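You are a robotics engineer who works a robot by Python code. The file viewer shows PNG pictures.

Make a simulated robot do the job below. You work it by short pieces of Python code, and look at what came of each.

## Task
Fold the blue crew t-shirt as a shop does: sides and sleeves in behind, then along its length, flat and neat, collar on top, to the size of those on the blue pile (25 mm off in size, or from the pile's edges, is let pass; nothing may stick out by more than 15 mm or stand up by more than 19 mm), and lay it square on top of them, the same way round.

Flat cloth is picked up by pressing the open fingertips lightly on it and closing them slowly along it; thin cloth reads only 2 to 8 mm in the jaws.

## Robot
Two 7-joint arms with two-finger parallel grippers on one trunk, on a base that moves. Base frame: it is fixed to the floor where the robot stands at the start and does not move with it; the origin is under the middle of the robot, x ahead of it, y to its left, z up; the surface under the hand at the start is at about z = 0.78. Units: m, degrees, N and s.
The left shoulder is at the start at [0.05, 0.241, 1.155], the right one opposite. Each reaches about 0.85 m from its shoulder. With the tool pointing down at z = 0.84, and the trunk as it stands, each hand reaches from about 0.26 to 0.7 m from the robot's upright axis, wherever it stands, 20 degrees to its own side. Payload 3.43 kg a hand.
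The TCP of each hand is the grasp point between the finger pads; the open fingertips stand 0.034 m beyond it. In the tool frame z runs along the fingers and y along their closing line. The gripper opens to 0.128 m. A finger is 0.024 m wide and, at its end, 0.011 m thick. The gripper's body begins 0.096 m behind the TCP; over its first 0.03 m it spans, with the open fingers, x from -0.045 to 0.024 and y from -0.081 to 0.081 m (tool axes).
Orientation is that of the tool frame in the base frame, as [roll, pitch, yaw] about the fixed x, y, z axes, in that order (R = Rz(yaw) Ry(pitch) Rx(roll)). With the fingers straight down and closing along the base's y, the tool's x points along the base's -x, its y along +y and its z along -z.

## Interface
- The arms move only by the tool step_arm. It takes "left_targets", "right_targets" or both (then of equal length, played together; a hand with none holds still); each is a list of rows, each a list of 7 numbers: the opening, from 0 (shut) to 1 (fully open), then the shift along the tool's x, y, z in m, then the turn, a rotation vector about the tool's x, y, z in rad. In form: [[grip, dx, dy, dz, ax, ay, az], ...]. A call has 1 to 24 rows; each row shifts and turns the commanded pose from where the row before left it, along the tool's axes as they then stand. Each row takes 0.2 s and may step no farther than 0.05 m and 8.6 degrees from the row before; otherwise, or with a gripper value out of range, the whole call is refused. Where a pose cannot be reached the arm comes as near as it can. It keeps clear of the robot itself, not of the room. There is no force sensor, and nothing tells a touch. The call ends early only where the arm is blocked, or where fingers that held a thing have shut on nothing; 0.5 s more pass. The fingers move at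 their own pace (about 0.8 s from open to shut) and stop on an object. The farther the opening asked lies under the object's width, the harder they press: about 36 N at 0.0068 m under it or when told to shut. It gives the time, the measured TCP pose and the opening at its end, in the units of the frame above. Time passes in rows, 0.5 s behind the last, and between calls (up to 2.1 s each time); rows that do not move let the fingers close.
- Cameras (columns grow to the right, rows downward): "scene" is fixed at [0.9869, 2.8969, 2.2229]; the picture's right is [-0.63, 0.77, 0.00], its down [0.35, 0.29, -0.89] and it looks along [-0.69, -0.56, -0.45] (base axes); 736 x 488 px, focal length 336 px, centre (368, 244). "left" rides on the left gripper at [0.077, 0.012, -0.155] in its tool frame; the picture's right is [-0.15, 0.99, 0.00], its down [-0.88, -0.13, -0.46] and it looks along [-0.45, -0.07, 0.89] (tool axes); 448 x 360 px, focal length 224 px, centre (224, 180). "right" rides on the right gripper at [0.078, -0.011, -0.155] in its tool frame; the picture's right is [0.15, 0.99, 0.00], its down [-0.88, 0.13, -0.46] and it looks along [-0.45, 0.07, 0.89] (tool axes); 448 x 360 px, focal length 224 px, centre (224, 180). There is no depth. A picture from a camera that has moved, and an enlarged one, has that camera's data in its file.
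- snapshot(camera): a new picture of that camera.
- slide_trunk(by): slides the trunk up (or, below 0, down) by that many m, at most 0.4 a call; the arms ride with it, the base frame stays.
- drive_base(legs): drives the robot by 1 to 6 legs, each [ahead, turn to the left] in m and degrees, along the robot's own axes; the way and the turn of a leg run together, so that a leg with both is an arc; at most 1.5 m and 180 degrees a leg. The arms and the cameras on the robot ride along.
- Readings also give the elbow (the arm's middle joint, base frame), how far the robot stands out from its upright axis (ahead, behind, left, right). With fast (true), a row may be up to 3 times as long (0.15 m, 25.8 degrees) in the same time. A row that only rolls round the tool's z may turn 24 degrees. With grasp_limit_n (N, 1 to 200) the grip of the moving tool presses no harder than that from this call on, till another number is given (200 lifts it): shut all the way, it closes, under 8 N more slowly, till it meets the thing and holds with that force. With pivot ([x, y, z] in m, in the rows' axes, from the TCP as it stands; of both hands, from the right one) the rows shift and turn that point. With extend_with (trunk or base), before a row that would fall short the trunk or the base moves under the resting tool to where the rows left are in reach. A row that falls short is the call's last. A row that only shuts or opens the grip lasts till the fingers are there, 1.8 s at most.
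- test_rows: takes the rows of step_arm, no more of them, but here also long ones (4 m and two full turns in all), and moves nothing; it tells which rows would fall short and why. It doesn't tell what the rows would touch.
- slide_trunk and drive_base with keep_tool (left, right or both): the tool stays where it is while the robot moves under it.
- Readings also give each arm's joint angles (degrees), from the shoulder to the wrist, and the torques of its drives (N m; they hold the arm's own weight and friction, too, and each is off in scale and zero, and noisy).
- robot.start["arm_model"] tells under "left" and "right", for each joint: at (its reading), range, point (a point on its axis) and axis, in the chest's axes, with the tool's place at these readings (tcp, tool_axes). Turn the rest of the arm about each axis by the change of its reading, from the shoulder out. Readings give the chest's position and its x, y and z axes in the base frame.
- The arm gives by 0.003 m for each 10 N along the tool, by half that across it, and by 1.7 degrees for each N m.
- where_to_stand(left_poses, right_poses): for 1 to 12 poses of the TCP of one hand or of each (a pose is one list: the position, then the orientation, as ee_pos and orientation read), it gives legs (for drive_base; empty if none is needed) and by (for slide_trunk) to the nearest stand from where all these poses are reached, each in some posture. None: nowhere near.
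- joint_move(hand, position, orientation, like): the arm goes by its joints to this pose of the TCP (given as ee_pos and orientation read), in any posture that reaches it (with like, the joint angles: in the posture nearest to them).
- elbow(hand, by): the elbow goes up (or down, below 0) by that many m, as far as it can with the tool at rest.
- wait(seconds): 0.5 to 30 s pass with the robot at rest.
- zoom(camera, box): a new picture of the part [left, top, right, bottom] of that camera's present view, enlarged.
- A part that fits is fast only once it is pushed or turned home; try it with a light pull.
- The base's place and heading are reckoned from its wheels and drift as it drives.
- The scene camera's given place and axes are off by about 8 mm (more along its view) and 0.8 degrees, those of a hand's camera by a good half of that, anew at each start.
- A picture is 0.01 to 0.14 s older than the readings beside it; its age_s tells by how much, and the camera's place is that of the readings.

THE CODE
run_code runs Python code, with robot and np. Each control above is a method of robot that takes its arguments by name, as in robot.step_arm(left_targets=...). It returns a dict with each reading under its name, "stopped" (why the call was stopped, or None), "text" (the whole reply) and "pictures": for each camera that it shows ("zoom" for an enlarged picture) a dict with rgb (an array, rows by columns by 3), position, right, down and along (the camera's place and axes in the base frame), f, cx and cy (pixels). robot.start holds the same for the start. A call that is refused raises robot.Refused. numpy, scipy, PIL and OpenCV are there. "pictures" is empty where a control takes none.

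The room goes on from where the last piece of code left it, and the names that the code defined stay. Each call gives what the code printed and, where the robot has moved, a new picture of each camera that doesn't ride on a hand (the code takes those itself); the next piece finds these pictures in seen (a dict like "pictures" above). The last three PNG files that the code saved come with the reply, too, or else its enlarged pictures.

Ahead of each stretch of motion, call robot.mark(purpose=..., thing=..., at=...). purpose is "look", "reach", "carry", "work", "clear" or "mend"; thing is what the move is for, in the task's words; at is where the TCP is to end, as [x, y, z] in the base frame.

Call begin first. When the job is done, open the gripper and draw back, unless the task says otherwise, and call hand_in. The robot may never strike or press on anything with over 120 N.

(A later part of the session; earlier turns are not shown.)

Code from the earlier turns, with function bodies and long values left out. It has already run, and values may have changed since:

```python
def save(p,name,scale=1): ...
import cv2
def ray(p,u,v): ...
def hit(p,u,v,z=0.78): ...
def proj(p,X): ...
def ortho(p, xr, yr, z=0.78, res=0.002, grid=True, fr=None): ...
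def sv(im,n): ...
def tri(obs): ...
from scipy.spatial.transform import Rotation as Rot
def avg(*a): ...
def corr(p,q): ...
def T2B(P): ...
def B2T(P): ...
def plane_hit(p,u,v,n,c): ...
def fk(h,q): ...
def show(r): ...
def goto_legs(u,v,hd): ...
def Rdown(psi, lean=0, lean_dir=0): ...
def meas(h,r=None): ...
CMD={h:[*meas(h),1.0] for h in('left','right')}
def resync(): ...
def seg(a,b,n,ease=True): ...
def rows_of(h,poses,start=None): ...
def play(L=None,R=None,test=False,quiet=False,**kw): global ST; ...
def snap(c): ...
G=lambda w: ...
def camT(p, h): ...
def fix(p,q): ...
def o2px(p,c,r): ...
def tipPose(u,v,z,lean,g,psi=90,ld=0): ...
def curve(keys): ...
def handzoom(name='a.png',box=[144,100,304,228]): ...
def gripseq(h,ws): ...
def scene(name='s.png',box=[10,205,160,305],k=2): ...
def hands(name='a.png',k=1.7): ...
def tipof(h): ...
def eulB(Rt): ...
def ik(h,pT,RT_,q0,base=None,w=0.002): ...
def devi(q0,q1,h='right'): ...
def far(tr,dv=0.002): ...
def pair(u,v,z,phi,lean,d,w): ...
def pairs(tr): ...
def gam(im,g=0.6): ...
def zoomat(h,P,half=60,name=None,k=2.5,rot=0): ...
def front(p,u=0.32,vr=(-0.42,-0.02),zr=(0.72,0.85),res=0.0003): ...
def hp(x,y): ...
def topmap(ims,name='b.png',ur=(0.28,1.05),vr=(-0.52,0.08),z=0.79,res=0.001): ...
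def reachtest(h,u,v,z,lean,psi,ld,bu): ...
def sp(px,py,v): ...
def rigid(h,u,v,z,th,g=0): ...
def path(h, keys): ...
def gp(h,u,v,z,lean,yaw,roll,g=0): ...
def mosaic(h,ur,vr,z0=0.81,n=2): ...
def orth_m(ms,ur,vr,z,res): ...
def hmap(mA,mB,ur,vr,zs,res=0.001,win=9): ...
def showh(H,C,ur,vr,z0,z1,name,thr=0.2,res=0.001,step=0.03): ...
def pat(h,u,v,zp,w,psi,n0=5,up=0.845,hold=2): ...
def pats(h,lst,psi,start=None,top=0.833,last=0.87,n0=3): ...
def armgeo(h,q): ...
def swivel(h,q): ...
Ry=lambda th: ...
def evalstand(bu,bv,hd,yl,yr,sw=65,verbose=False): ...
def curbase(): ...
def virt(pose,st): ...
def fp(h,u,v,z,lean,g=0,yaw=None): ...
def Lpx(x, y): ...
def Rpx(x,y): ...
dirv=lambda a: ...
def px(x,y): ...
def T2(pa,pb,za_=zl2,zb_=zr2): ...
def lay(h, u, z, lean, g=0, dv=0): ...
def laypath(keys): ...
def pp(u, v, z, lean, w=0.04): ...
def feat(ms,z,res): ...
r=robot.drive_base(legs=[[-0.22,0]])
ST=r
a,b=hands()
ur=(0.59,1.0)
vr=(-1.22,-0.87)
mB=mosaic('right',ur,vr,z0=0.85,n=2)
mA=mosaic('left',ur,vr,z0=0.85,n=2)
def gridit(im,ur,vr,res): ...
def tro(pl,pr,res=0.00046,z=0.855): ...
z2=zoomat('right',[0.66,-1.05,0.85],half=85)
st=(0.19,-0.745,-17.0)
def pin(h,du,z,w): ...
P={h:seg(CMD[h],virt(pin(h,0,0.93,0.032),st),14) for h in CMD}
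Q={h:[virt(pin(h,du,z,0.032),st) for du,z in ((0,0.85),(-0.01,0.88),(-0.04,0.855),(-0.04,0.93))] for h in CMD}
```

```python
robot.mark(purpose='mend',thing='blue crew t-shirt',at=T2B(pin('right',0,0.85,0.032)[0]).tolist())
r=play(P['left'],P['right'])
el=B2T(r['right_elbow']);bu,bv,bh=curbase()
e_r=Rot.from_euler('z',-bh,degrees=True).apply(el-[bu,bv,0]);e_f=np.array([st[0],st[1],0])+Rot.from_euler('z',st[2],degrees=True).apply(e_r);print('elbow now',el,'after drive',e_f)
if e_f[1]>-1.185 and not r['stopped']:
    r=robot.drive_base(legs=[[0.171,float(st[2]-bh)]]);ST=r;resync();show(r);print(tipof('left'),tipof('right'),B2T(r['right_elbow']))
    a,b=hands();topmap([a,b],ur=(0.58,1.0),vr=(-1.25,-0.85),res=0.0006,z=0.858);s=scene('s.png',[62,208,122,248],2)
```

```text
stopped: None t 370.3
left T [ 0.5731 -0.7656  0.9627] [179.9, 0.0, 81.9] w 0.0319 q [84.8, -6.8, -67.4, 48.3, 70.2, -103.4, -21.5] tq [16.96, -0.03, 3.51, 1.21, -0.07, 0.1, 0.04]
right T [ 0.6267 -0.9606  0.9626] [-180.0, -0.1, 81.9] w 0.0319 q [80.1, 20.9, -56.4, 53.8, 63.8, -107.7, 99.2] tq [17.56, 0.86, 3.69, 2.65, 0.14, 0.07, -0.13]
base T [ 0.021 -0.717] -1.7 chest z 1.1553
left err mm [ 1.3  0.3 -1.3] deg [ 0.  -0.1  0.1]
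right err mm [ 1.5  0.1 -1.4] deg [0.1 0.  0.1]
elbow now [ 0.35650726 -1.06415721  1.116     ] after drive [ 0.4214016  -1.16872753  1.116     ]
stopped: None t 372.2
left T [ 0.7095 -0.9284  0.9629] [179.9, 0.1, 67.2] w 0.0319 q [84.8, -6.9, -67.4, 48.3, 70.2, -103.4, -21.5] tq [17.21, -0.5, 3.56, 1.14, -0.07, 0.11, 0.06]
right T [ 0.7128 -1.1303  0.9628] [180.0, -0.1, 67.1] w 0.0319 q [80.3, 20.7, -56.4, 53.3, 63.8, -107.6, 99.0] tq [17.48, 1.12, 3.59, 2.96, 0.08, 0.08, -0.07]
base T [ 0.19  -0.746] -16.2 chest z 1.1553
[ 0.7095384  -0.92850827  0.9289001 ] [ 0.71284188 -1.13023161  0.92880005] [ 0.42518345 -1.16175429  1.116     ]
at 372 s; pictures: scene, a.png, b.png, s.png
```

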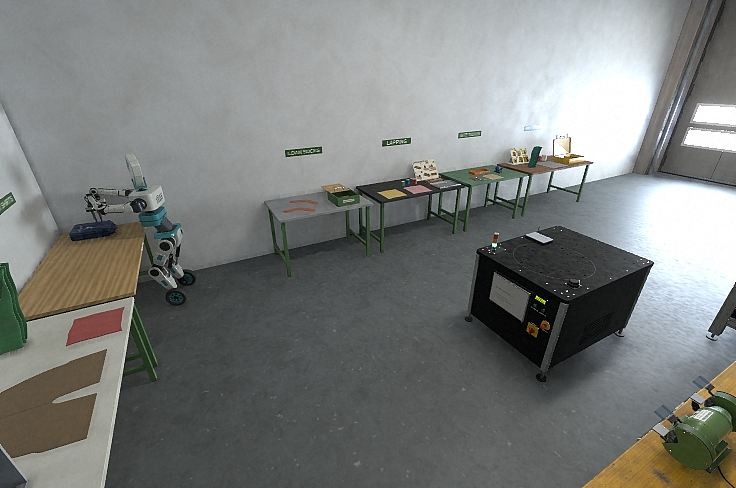

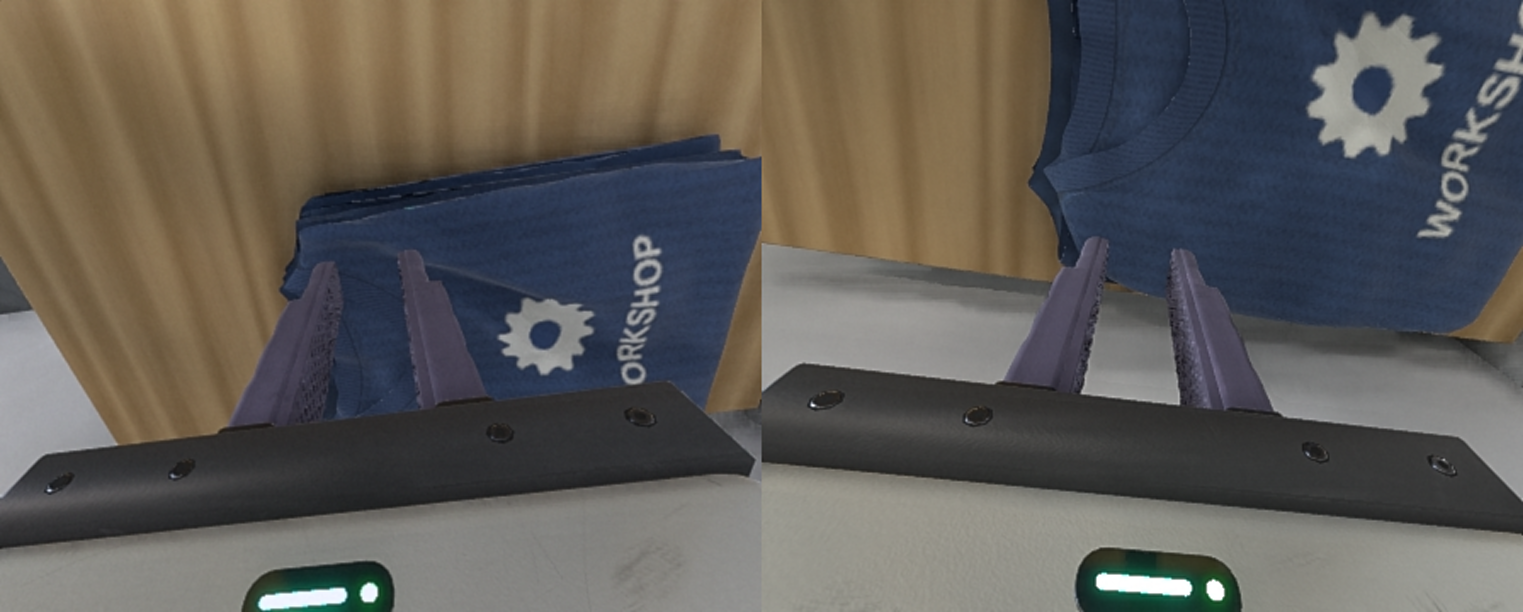

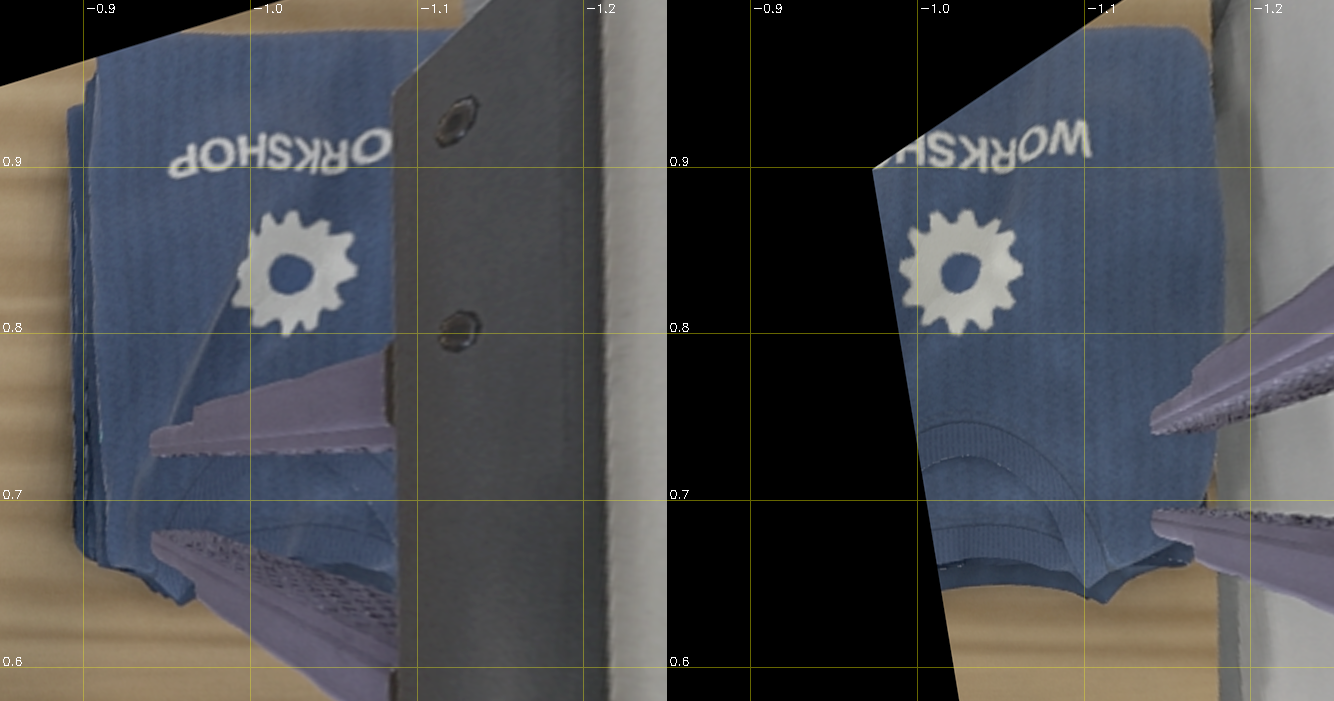

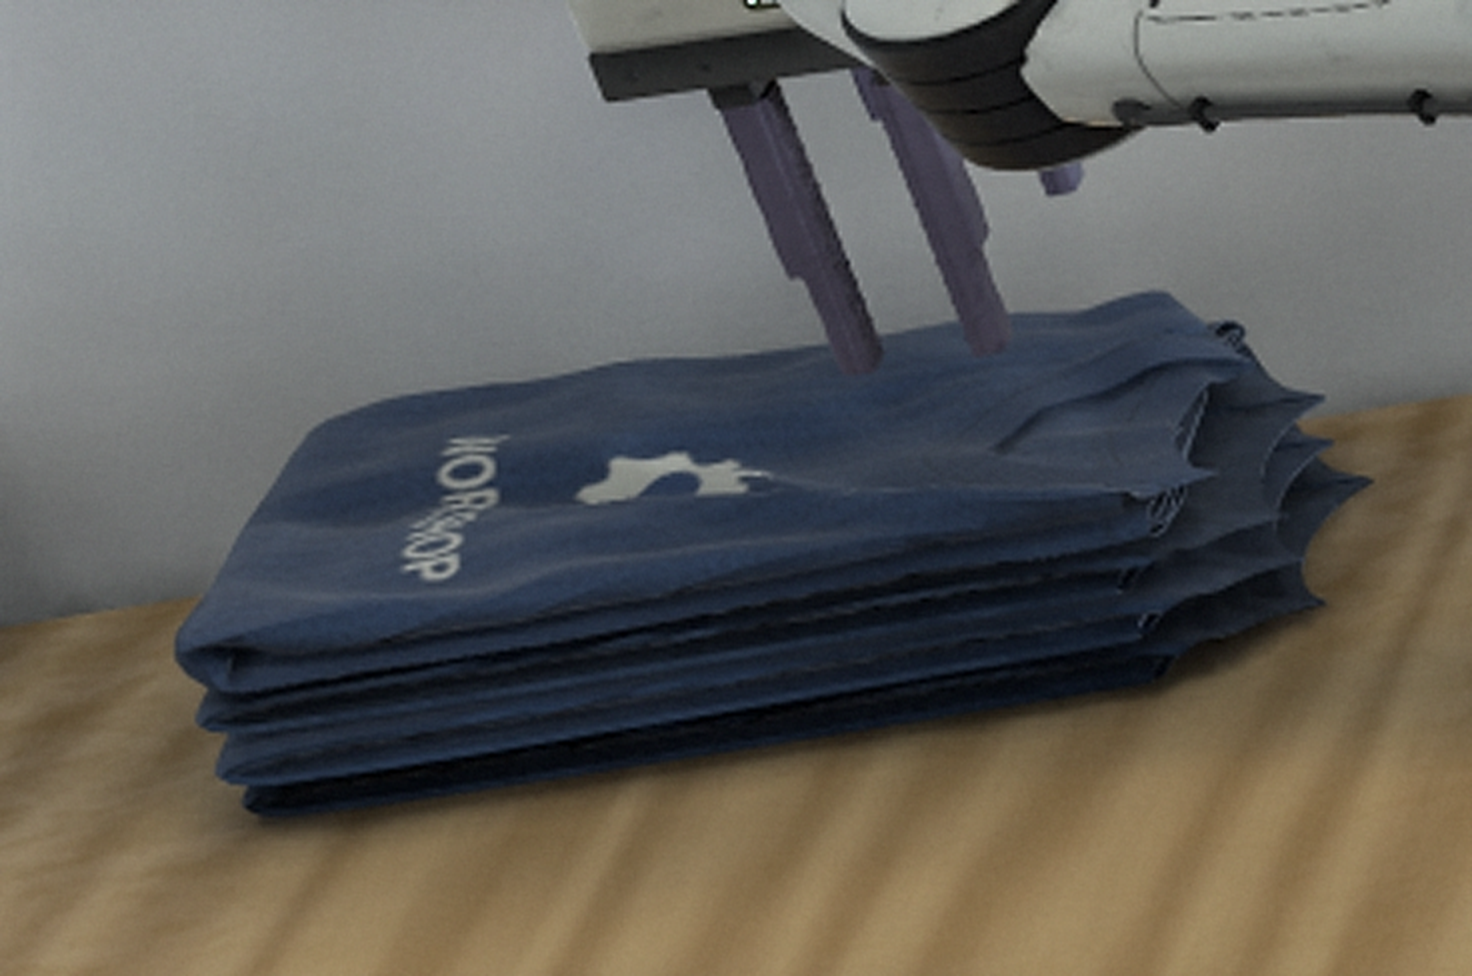

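```python
s0=s;a0,b0=a,b
PIN={'left':(0.705,-0.937),'right':(0.712,-1.140)}
def pin(h,du,z,w): return tipPose(PIN[h][0]+du,PIN[h][1],z,0,G(w),90)
P={h:path(h,[(0,CMD[h]),(4,pin(h,0,0.872,0.032)),(7,pin(h,0,0.8502 if h=='left' else 0.8506,0.032))]) for h in CMD}
for h in P: P[h]+=[P[h][-1]]
r=play(P['left'],P['right'])
ws=[0.024,0.016,0.008,0,0]
r=play(gripseq('left',ws),gripseq('right',ws))
a,b=hands();s=scene('s.png',[62,208,122,248],2)
```

```text
stopped: None t 374.7
left T [ 0.7048 -0.9373  0.8845] [179.9, 0.0, 66.6] w 0.0319 q [77.3, -8.0, -70.3, 46.9, 65.9, -96.4, -22.4] tq [16.01, -1.44, 3.1, 1.32, 0.04, 0.18, 0.05]
right T [ 0.7124 -1.1401  0.8846] [-180.0, 0.0, 66.6] w 0.0319 q [72.6, 21.5, -56.9, 52.7, 60.8, -100.1, 97.6] tq [16.09, 1.06, 3.52, 2.77, 0.12, 0.16, -0.14]
base T [ 0.19  -0.746] -16.2 chest z 1.1553
left err mm [-0.2 -0.3  0.3] deg [ 0.  -0.1  0.1]
right err mm [ 0.4 -0.1  0. ] deg [-0.   0.   0.1]
stopped: None t 381.2
left T [ 0.7053 -0.937   0.8844] [179.9, 0.0, 66.6] w 0.002 q [77.2, -7.9, -70.2, 47.0, 65.9, -96.4, -22.4] tq [16.22, -1.02, 3.03, 1.15, -0.13, -0.07, 0.03]
right T [ 0.7118 -1.1404  0.884 ] [179.8, 0.0, 66.6] w 0.0 q [72.4, 21.9, -56.8, 53.5, 60.8, -99.9, 97.8] tq [16.64, 1.45, 3.52, 2.27, -0.01, 0.01, -0.08]
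base T [ 0.19  -0.746] -16.2 chest z 1.1553
left err mm [ 0.3 -0.   0.2] deg [ 0.  -0.1  0.1]
right err mm [-0.2 -0.4 -0.6] deg [ 0.  -0.2  0.1]
at 381 s; pictures: scene, a.png, s.png
```

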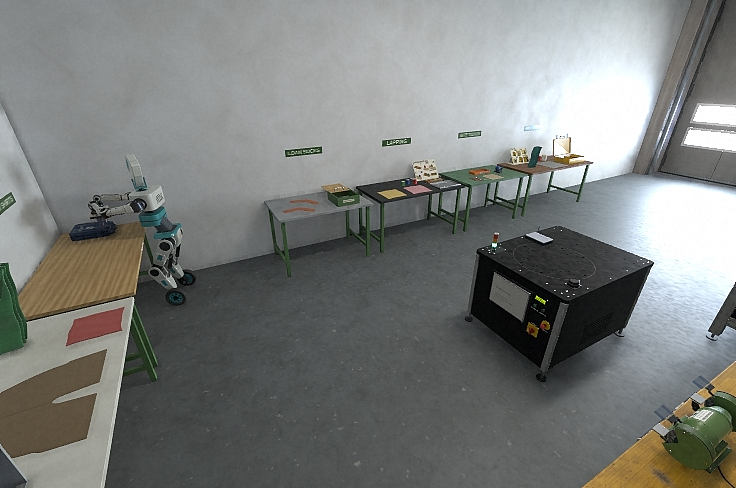

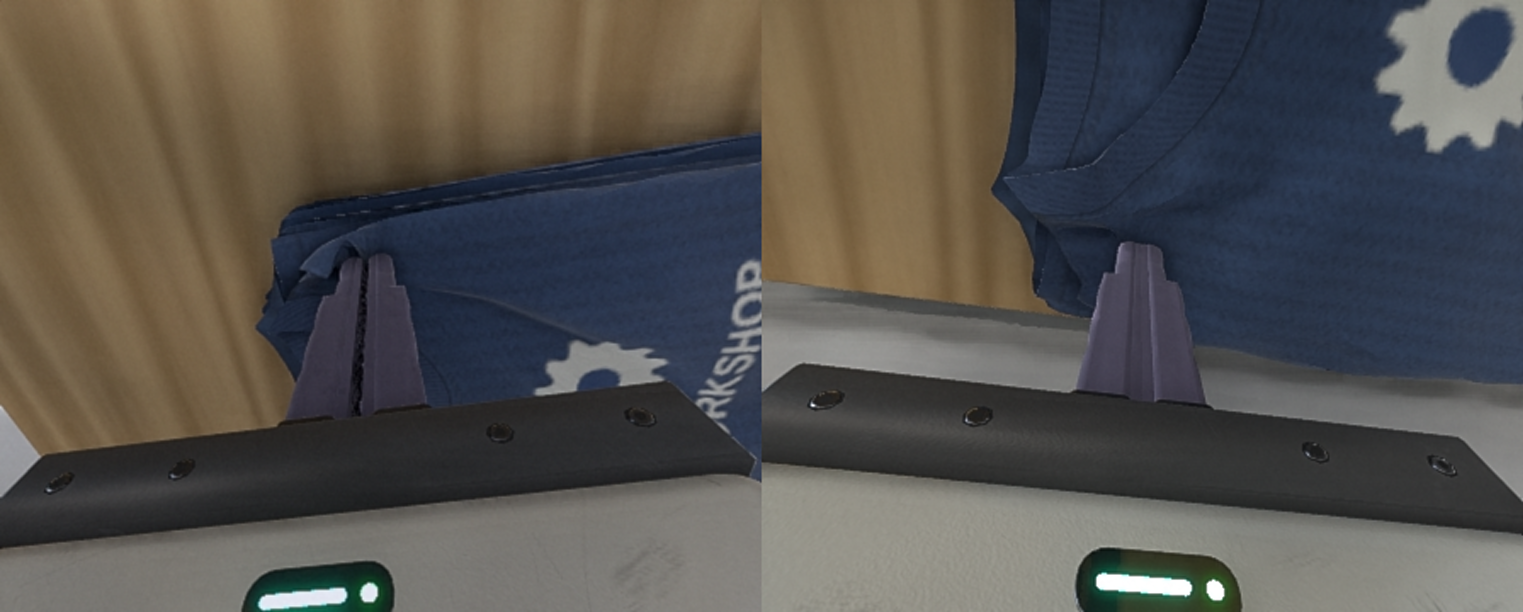

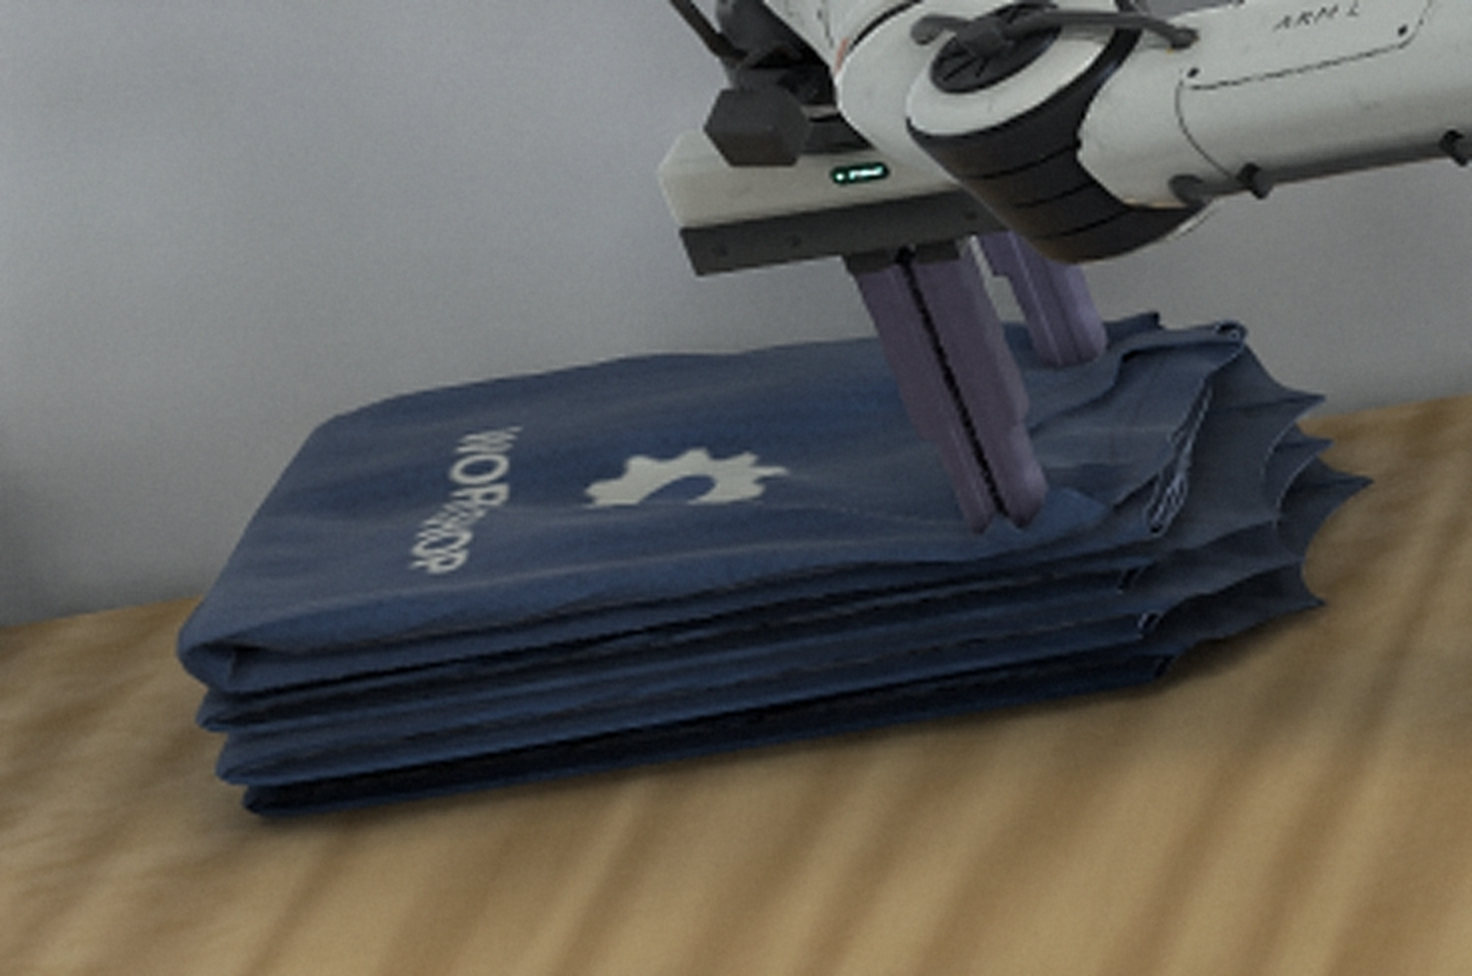

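```python
import inspect
a,b=hands('a.png')
s1=scene('s.png',[62,208,122,248],2)
topmap([a,b],ur=(0.58,1.02),vr=(-1.24,-0.86),res=0.0007,z=0.865)
show(ST)
print(tipof('left'),tipof('right'),CMD['left'][2]*.128,CMD['right'][2]*.128)
```

```text
stopped: None t 381.2
left T [ 0.7053 -0.937   0.8844] [179.9, 0.0, 66.6] w 0.002 q [77.2, -7.9, -70.2, 47.0, 65.9, -96.4, -22.4] tq [16.22, -1.02, 3.03, 1.15, -0.13, -0.07, 0.03]
right T [ 0.7118 -1.1404  0.884 ] [179.8, 0.0, 66.6] w 0.0 q [72.4, 21.9, -56.8, 53.5, 60.8, -99.9, 97.8] tq [16.64, 1.45, 3.52, 2.27, -0.01, 0.01, -0.08]
base T [ 0.19  -0.746] -16.2 chest z 1.1553
[ 0.705  -0.937   0.8502] [ 0.712  -1.14    0.8506] 0.0 0.0
at 381 s; pictures: a.png, s.png, b.png
```

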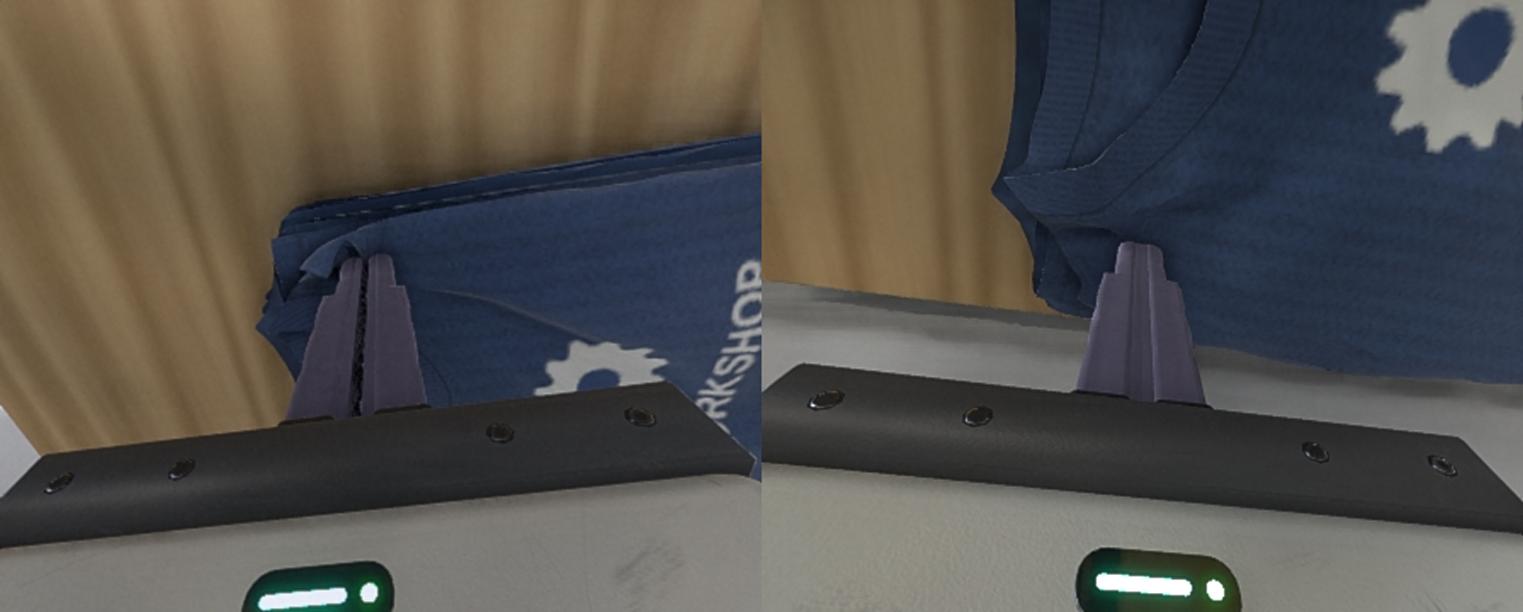

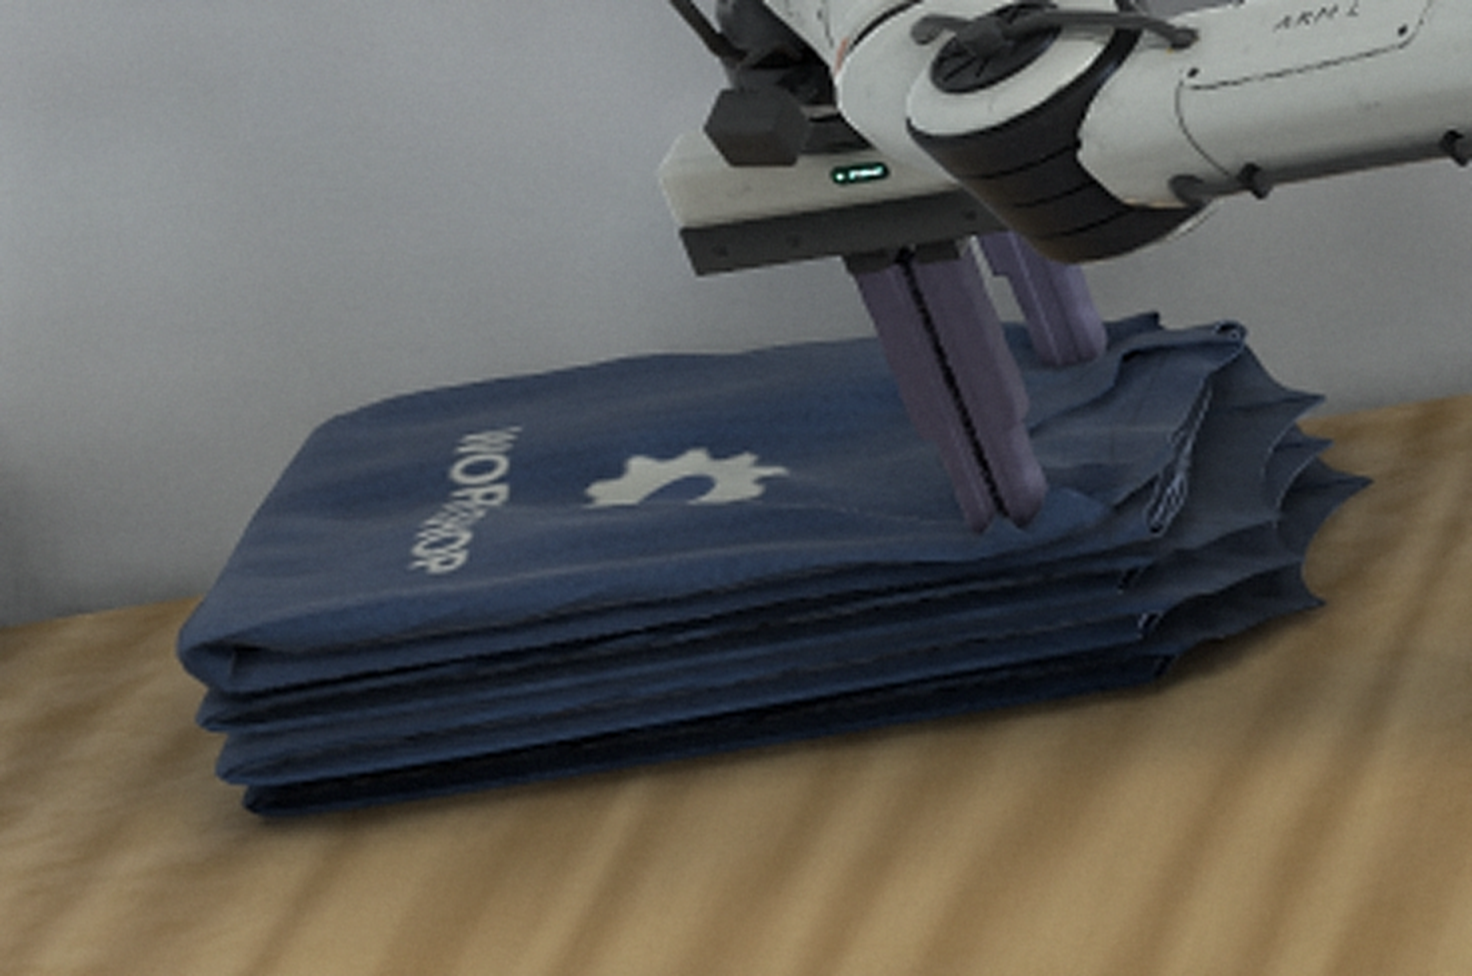

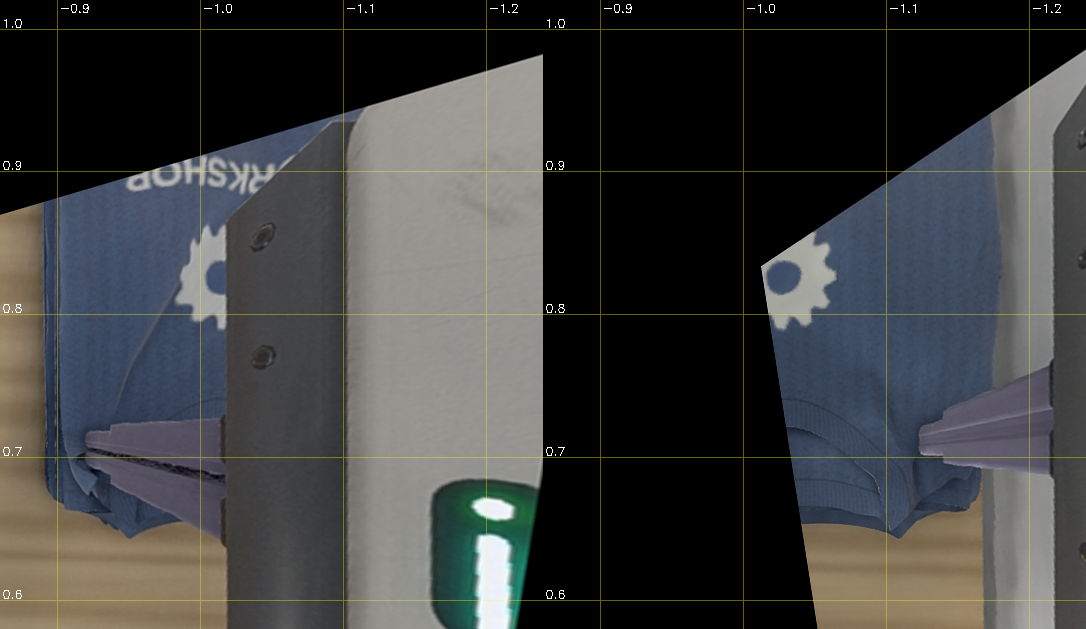

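```python
robot.mark(purpose='mend',thing='blue crew t-shirt',at=T2B(np.array([0.714,-1.14,0.8825])).tolist())
PIN['right']=(0.714,-1.141)
k0=list(CMD['right'])
R=path('right',[(0,k0),(2,pin('right',-0.001,0.868,0.008)),(5,pin('right',0,0.870,0.036)),(9,pin('right',0,0.8484,0.036))])
R+=[pin('right',0,0.8484,0.036)]
r=play(R=R)
a,b=hands('a.png')
s2=scene('s.png',[62,208,122,248],2)
```

```text
stopped: None t 383.5
left T [ 0.7052 -0.9371  0.8844] [179.9, 0.0, 66.6] w 0.002 q [77.2, -7.9, -70.3, 47.0, 65.9, -96.4, -22.4] tq [16.04, -1.05, 2.99, 1.12, -0.08, -0.05, 0.03]
right T [ 0.7141 -1.141   0.8833] [179.6, 0.0, 66.6] w 0.0363 q [72.3, 21.4, -56.3, 52.5, 60.1, -99.7, 97.3] tq [15.14, 1.15, 2.83, 2.44, 0.02, 0.16, -0.08]
base T [ 0.19  -0.746] -16.2 chest z 1.1554
right err mm [0.1 0.  0.9] deg [ 0.  -0.4  0.1]
at 384 s; pictures: scene, a.png, s.png
```

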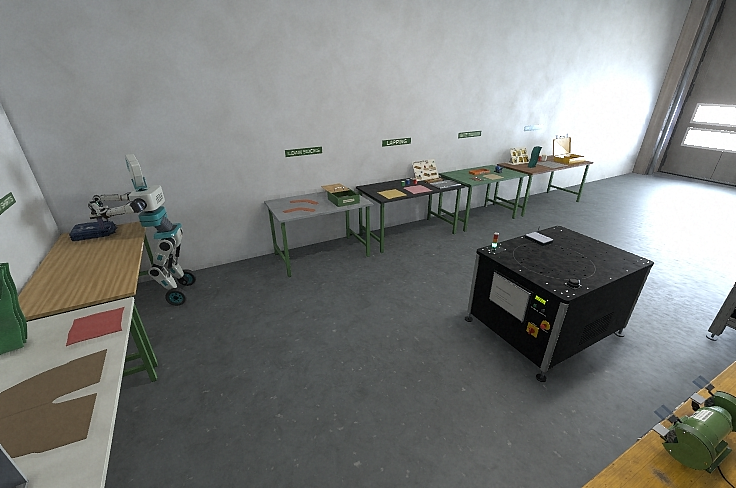

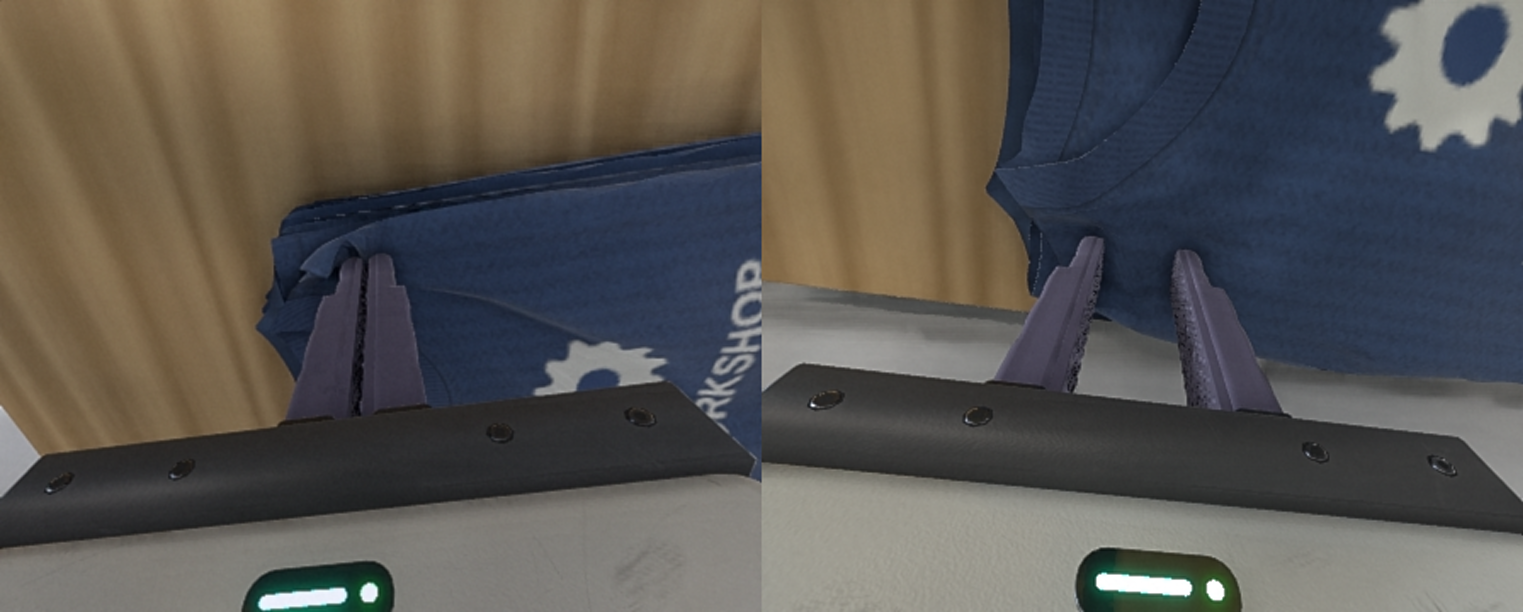

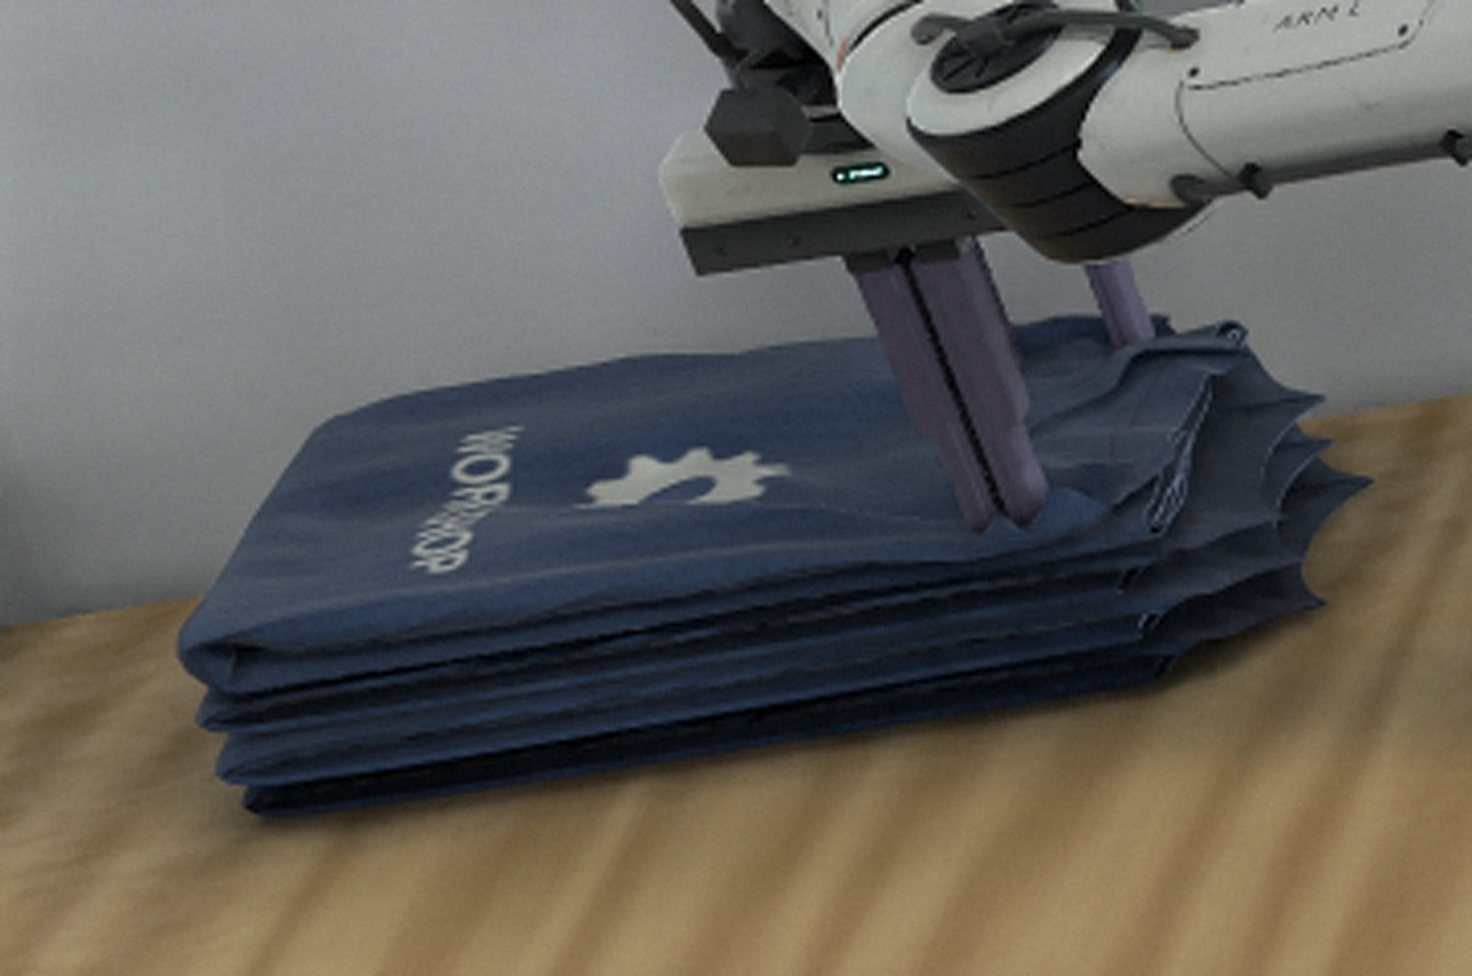

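```python
r=play(R=gripseq('right',[0.032,0.028,0.024,0.020,0.016,0.012,0.008,0.004,0,0]))
a,b=hands('a.png')
s2=scene('s.png',[62,208,122,248],2)
```

```text
stopped: None t 387.6
left T [ 0.7052 -0.937   0.8844] [179.9, 0.0, 66.6] w 0.002 q [77.2, -7.9, -70.2, 47.0, 65.9, -96.4, -22.4] tq [16.33, -1.09, 3.07, 1.27, -0.13, -0.03, 0.04]
right T [ 0.7139 -1.1412  0.8825] [179.7, -0.1, 66.6] w 0.0022 q [72.3, 21.4, -56.2, 52.3, 60.1, -99.7, 97.1] tq [15.72, 1.2, 3.08, 2.01, -0.02, -0.04, -0.06]
base T [ 0.19  -0.746] -16.2 chest z 1.1553
right err mm [-0.1 -0.2  0.1] deg [ 0.1 -0.3  0.1]
at 388 s; pictures: scene, a.png, s.png
```

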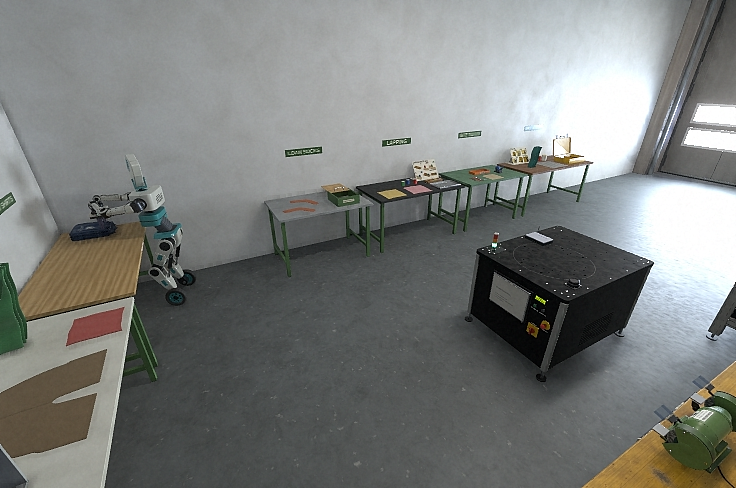

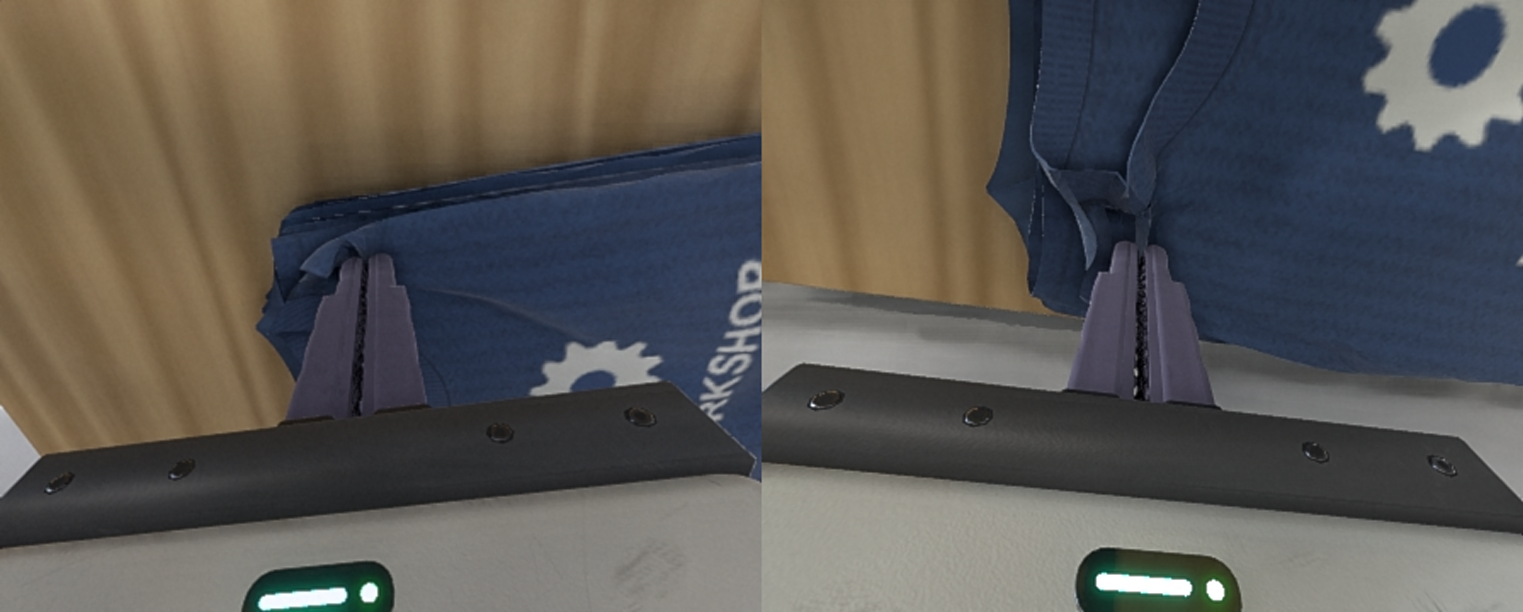

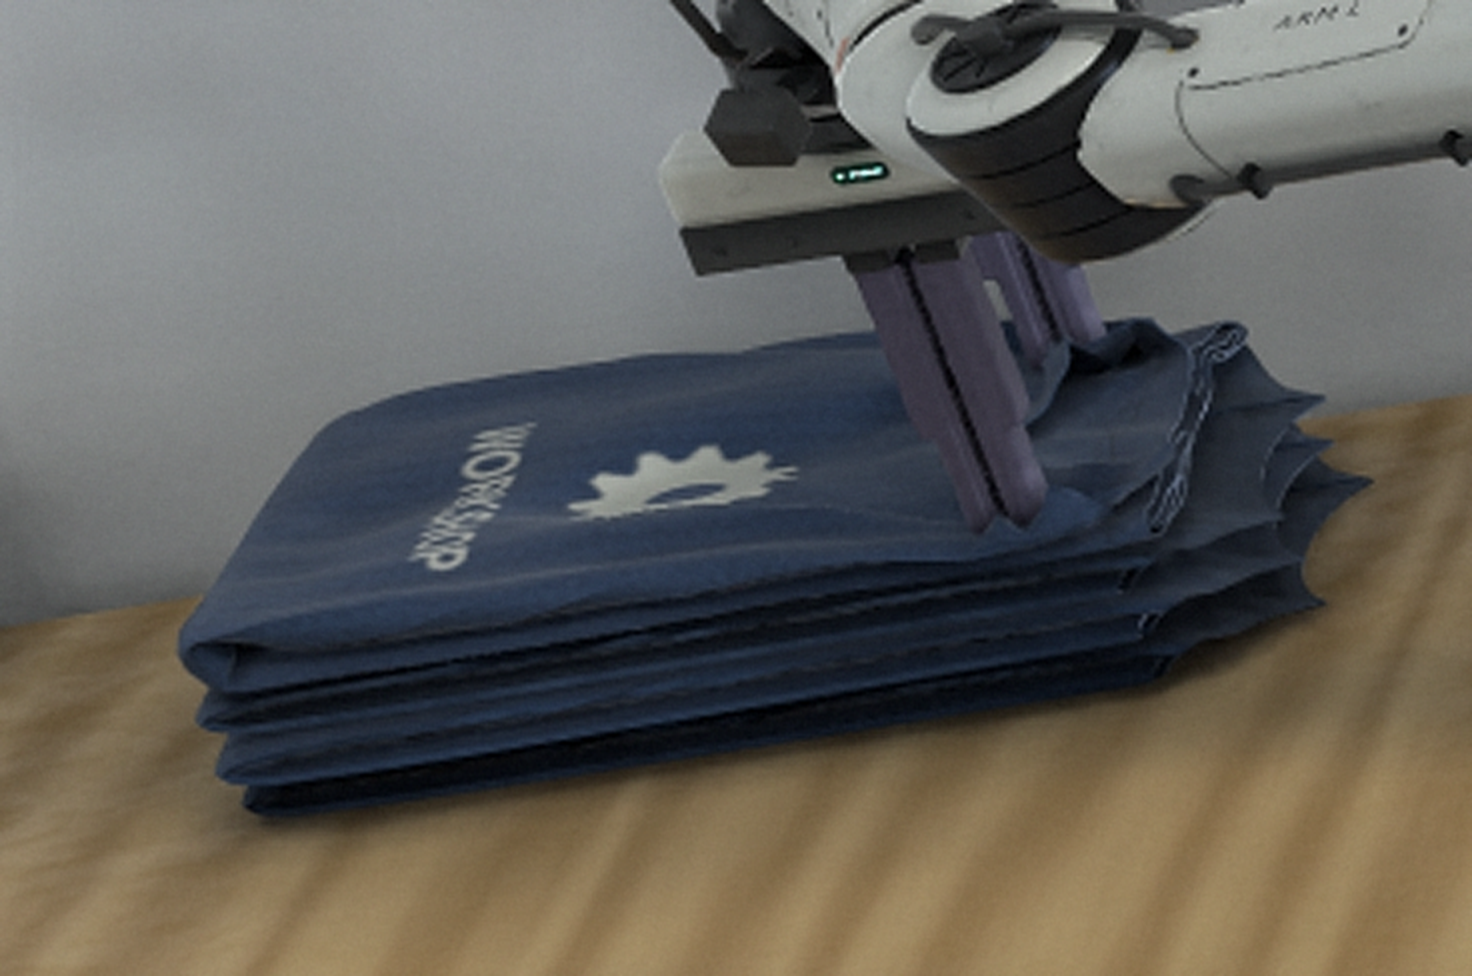

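```python
robot.mark(purpose='mend',thing='blue crew t-shirt',at=T2B(np.array([0.706,-1.14,0.92])).tolist())
L=path('left',[(0,list(CMD['left'])),(4,pin('left',0.0,0.874,0)),(8,pin('left',-0.006,0.887,0))])
R=path('right',[(0,list(CMD['right'])),(4,pin('right',0.0,0.874,0)),(8,pin('right',-0.008,0.887,0))])
r=play(L,R)
print(B2T(r['right_elbow']))
a,b=hands('a.png')
s3=scene('s.png',[62,208,122,248],2)
```

```text
stopped: None t 389.5
left T [ 0.6993 -0.9375  0.9209] [179.9, 0.0, 66.6] w 0.002 q [80.0, -7.5, -68.3, 49.8, 67.1, -100.5, -20.6] tq [17.49, -1.08, 3.71, 0.99, 0.0, -0.02, 0.03]
right T [ 0.7054 -1.1415  0.9202] [179.7, 0.0, 66.6] w 0.0022 q [75.2, 23.7, -56.7, 56.9, 63.1, -103.9, 99.6] tq [16.93, 0.52, 3.85, 2.11, 0.14, -0.02, -0.18]
base T [ 0.19  -0.746] -16.2 chest z 1.1554
left err mm [ 0.3 -0.5 -0.1] deg [ 0.  -0.1  0.1]
right err mm [-0.6 -0.5 -0.8] deg [ 0.  -0.3  0.1]
[ 0.41255012 -1.17281815  1.092     ]
at 390 s; pictures: scene, a.png, s.png
```

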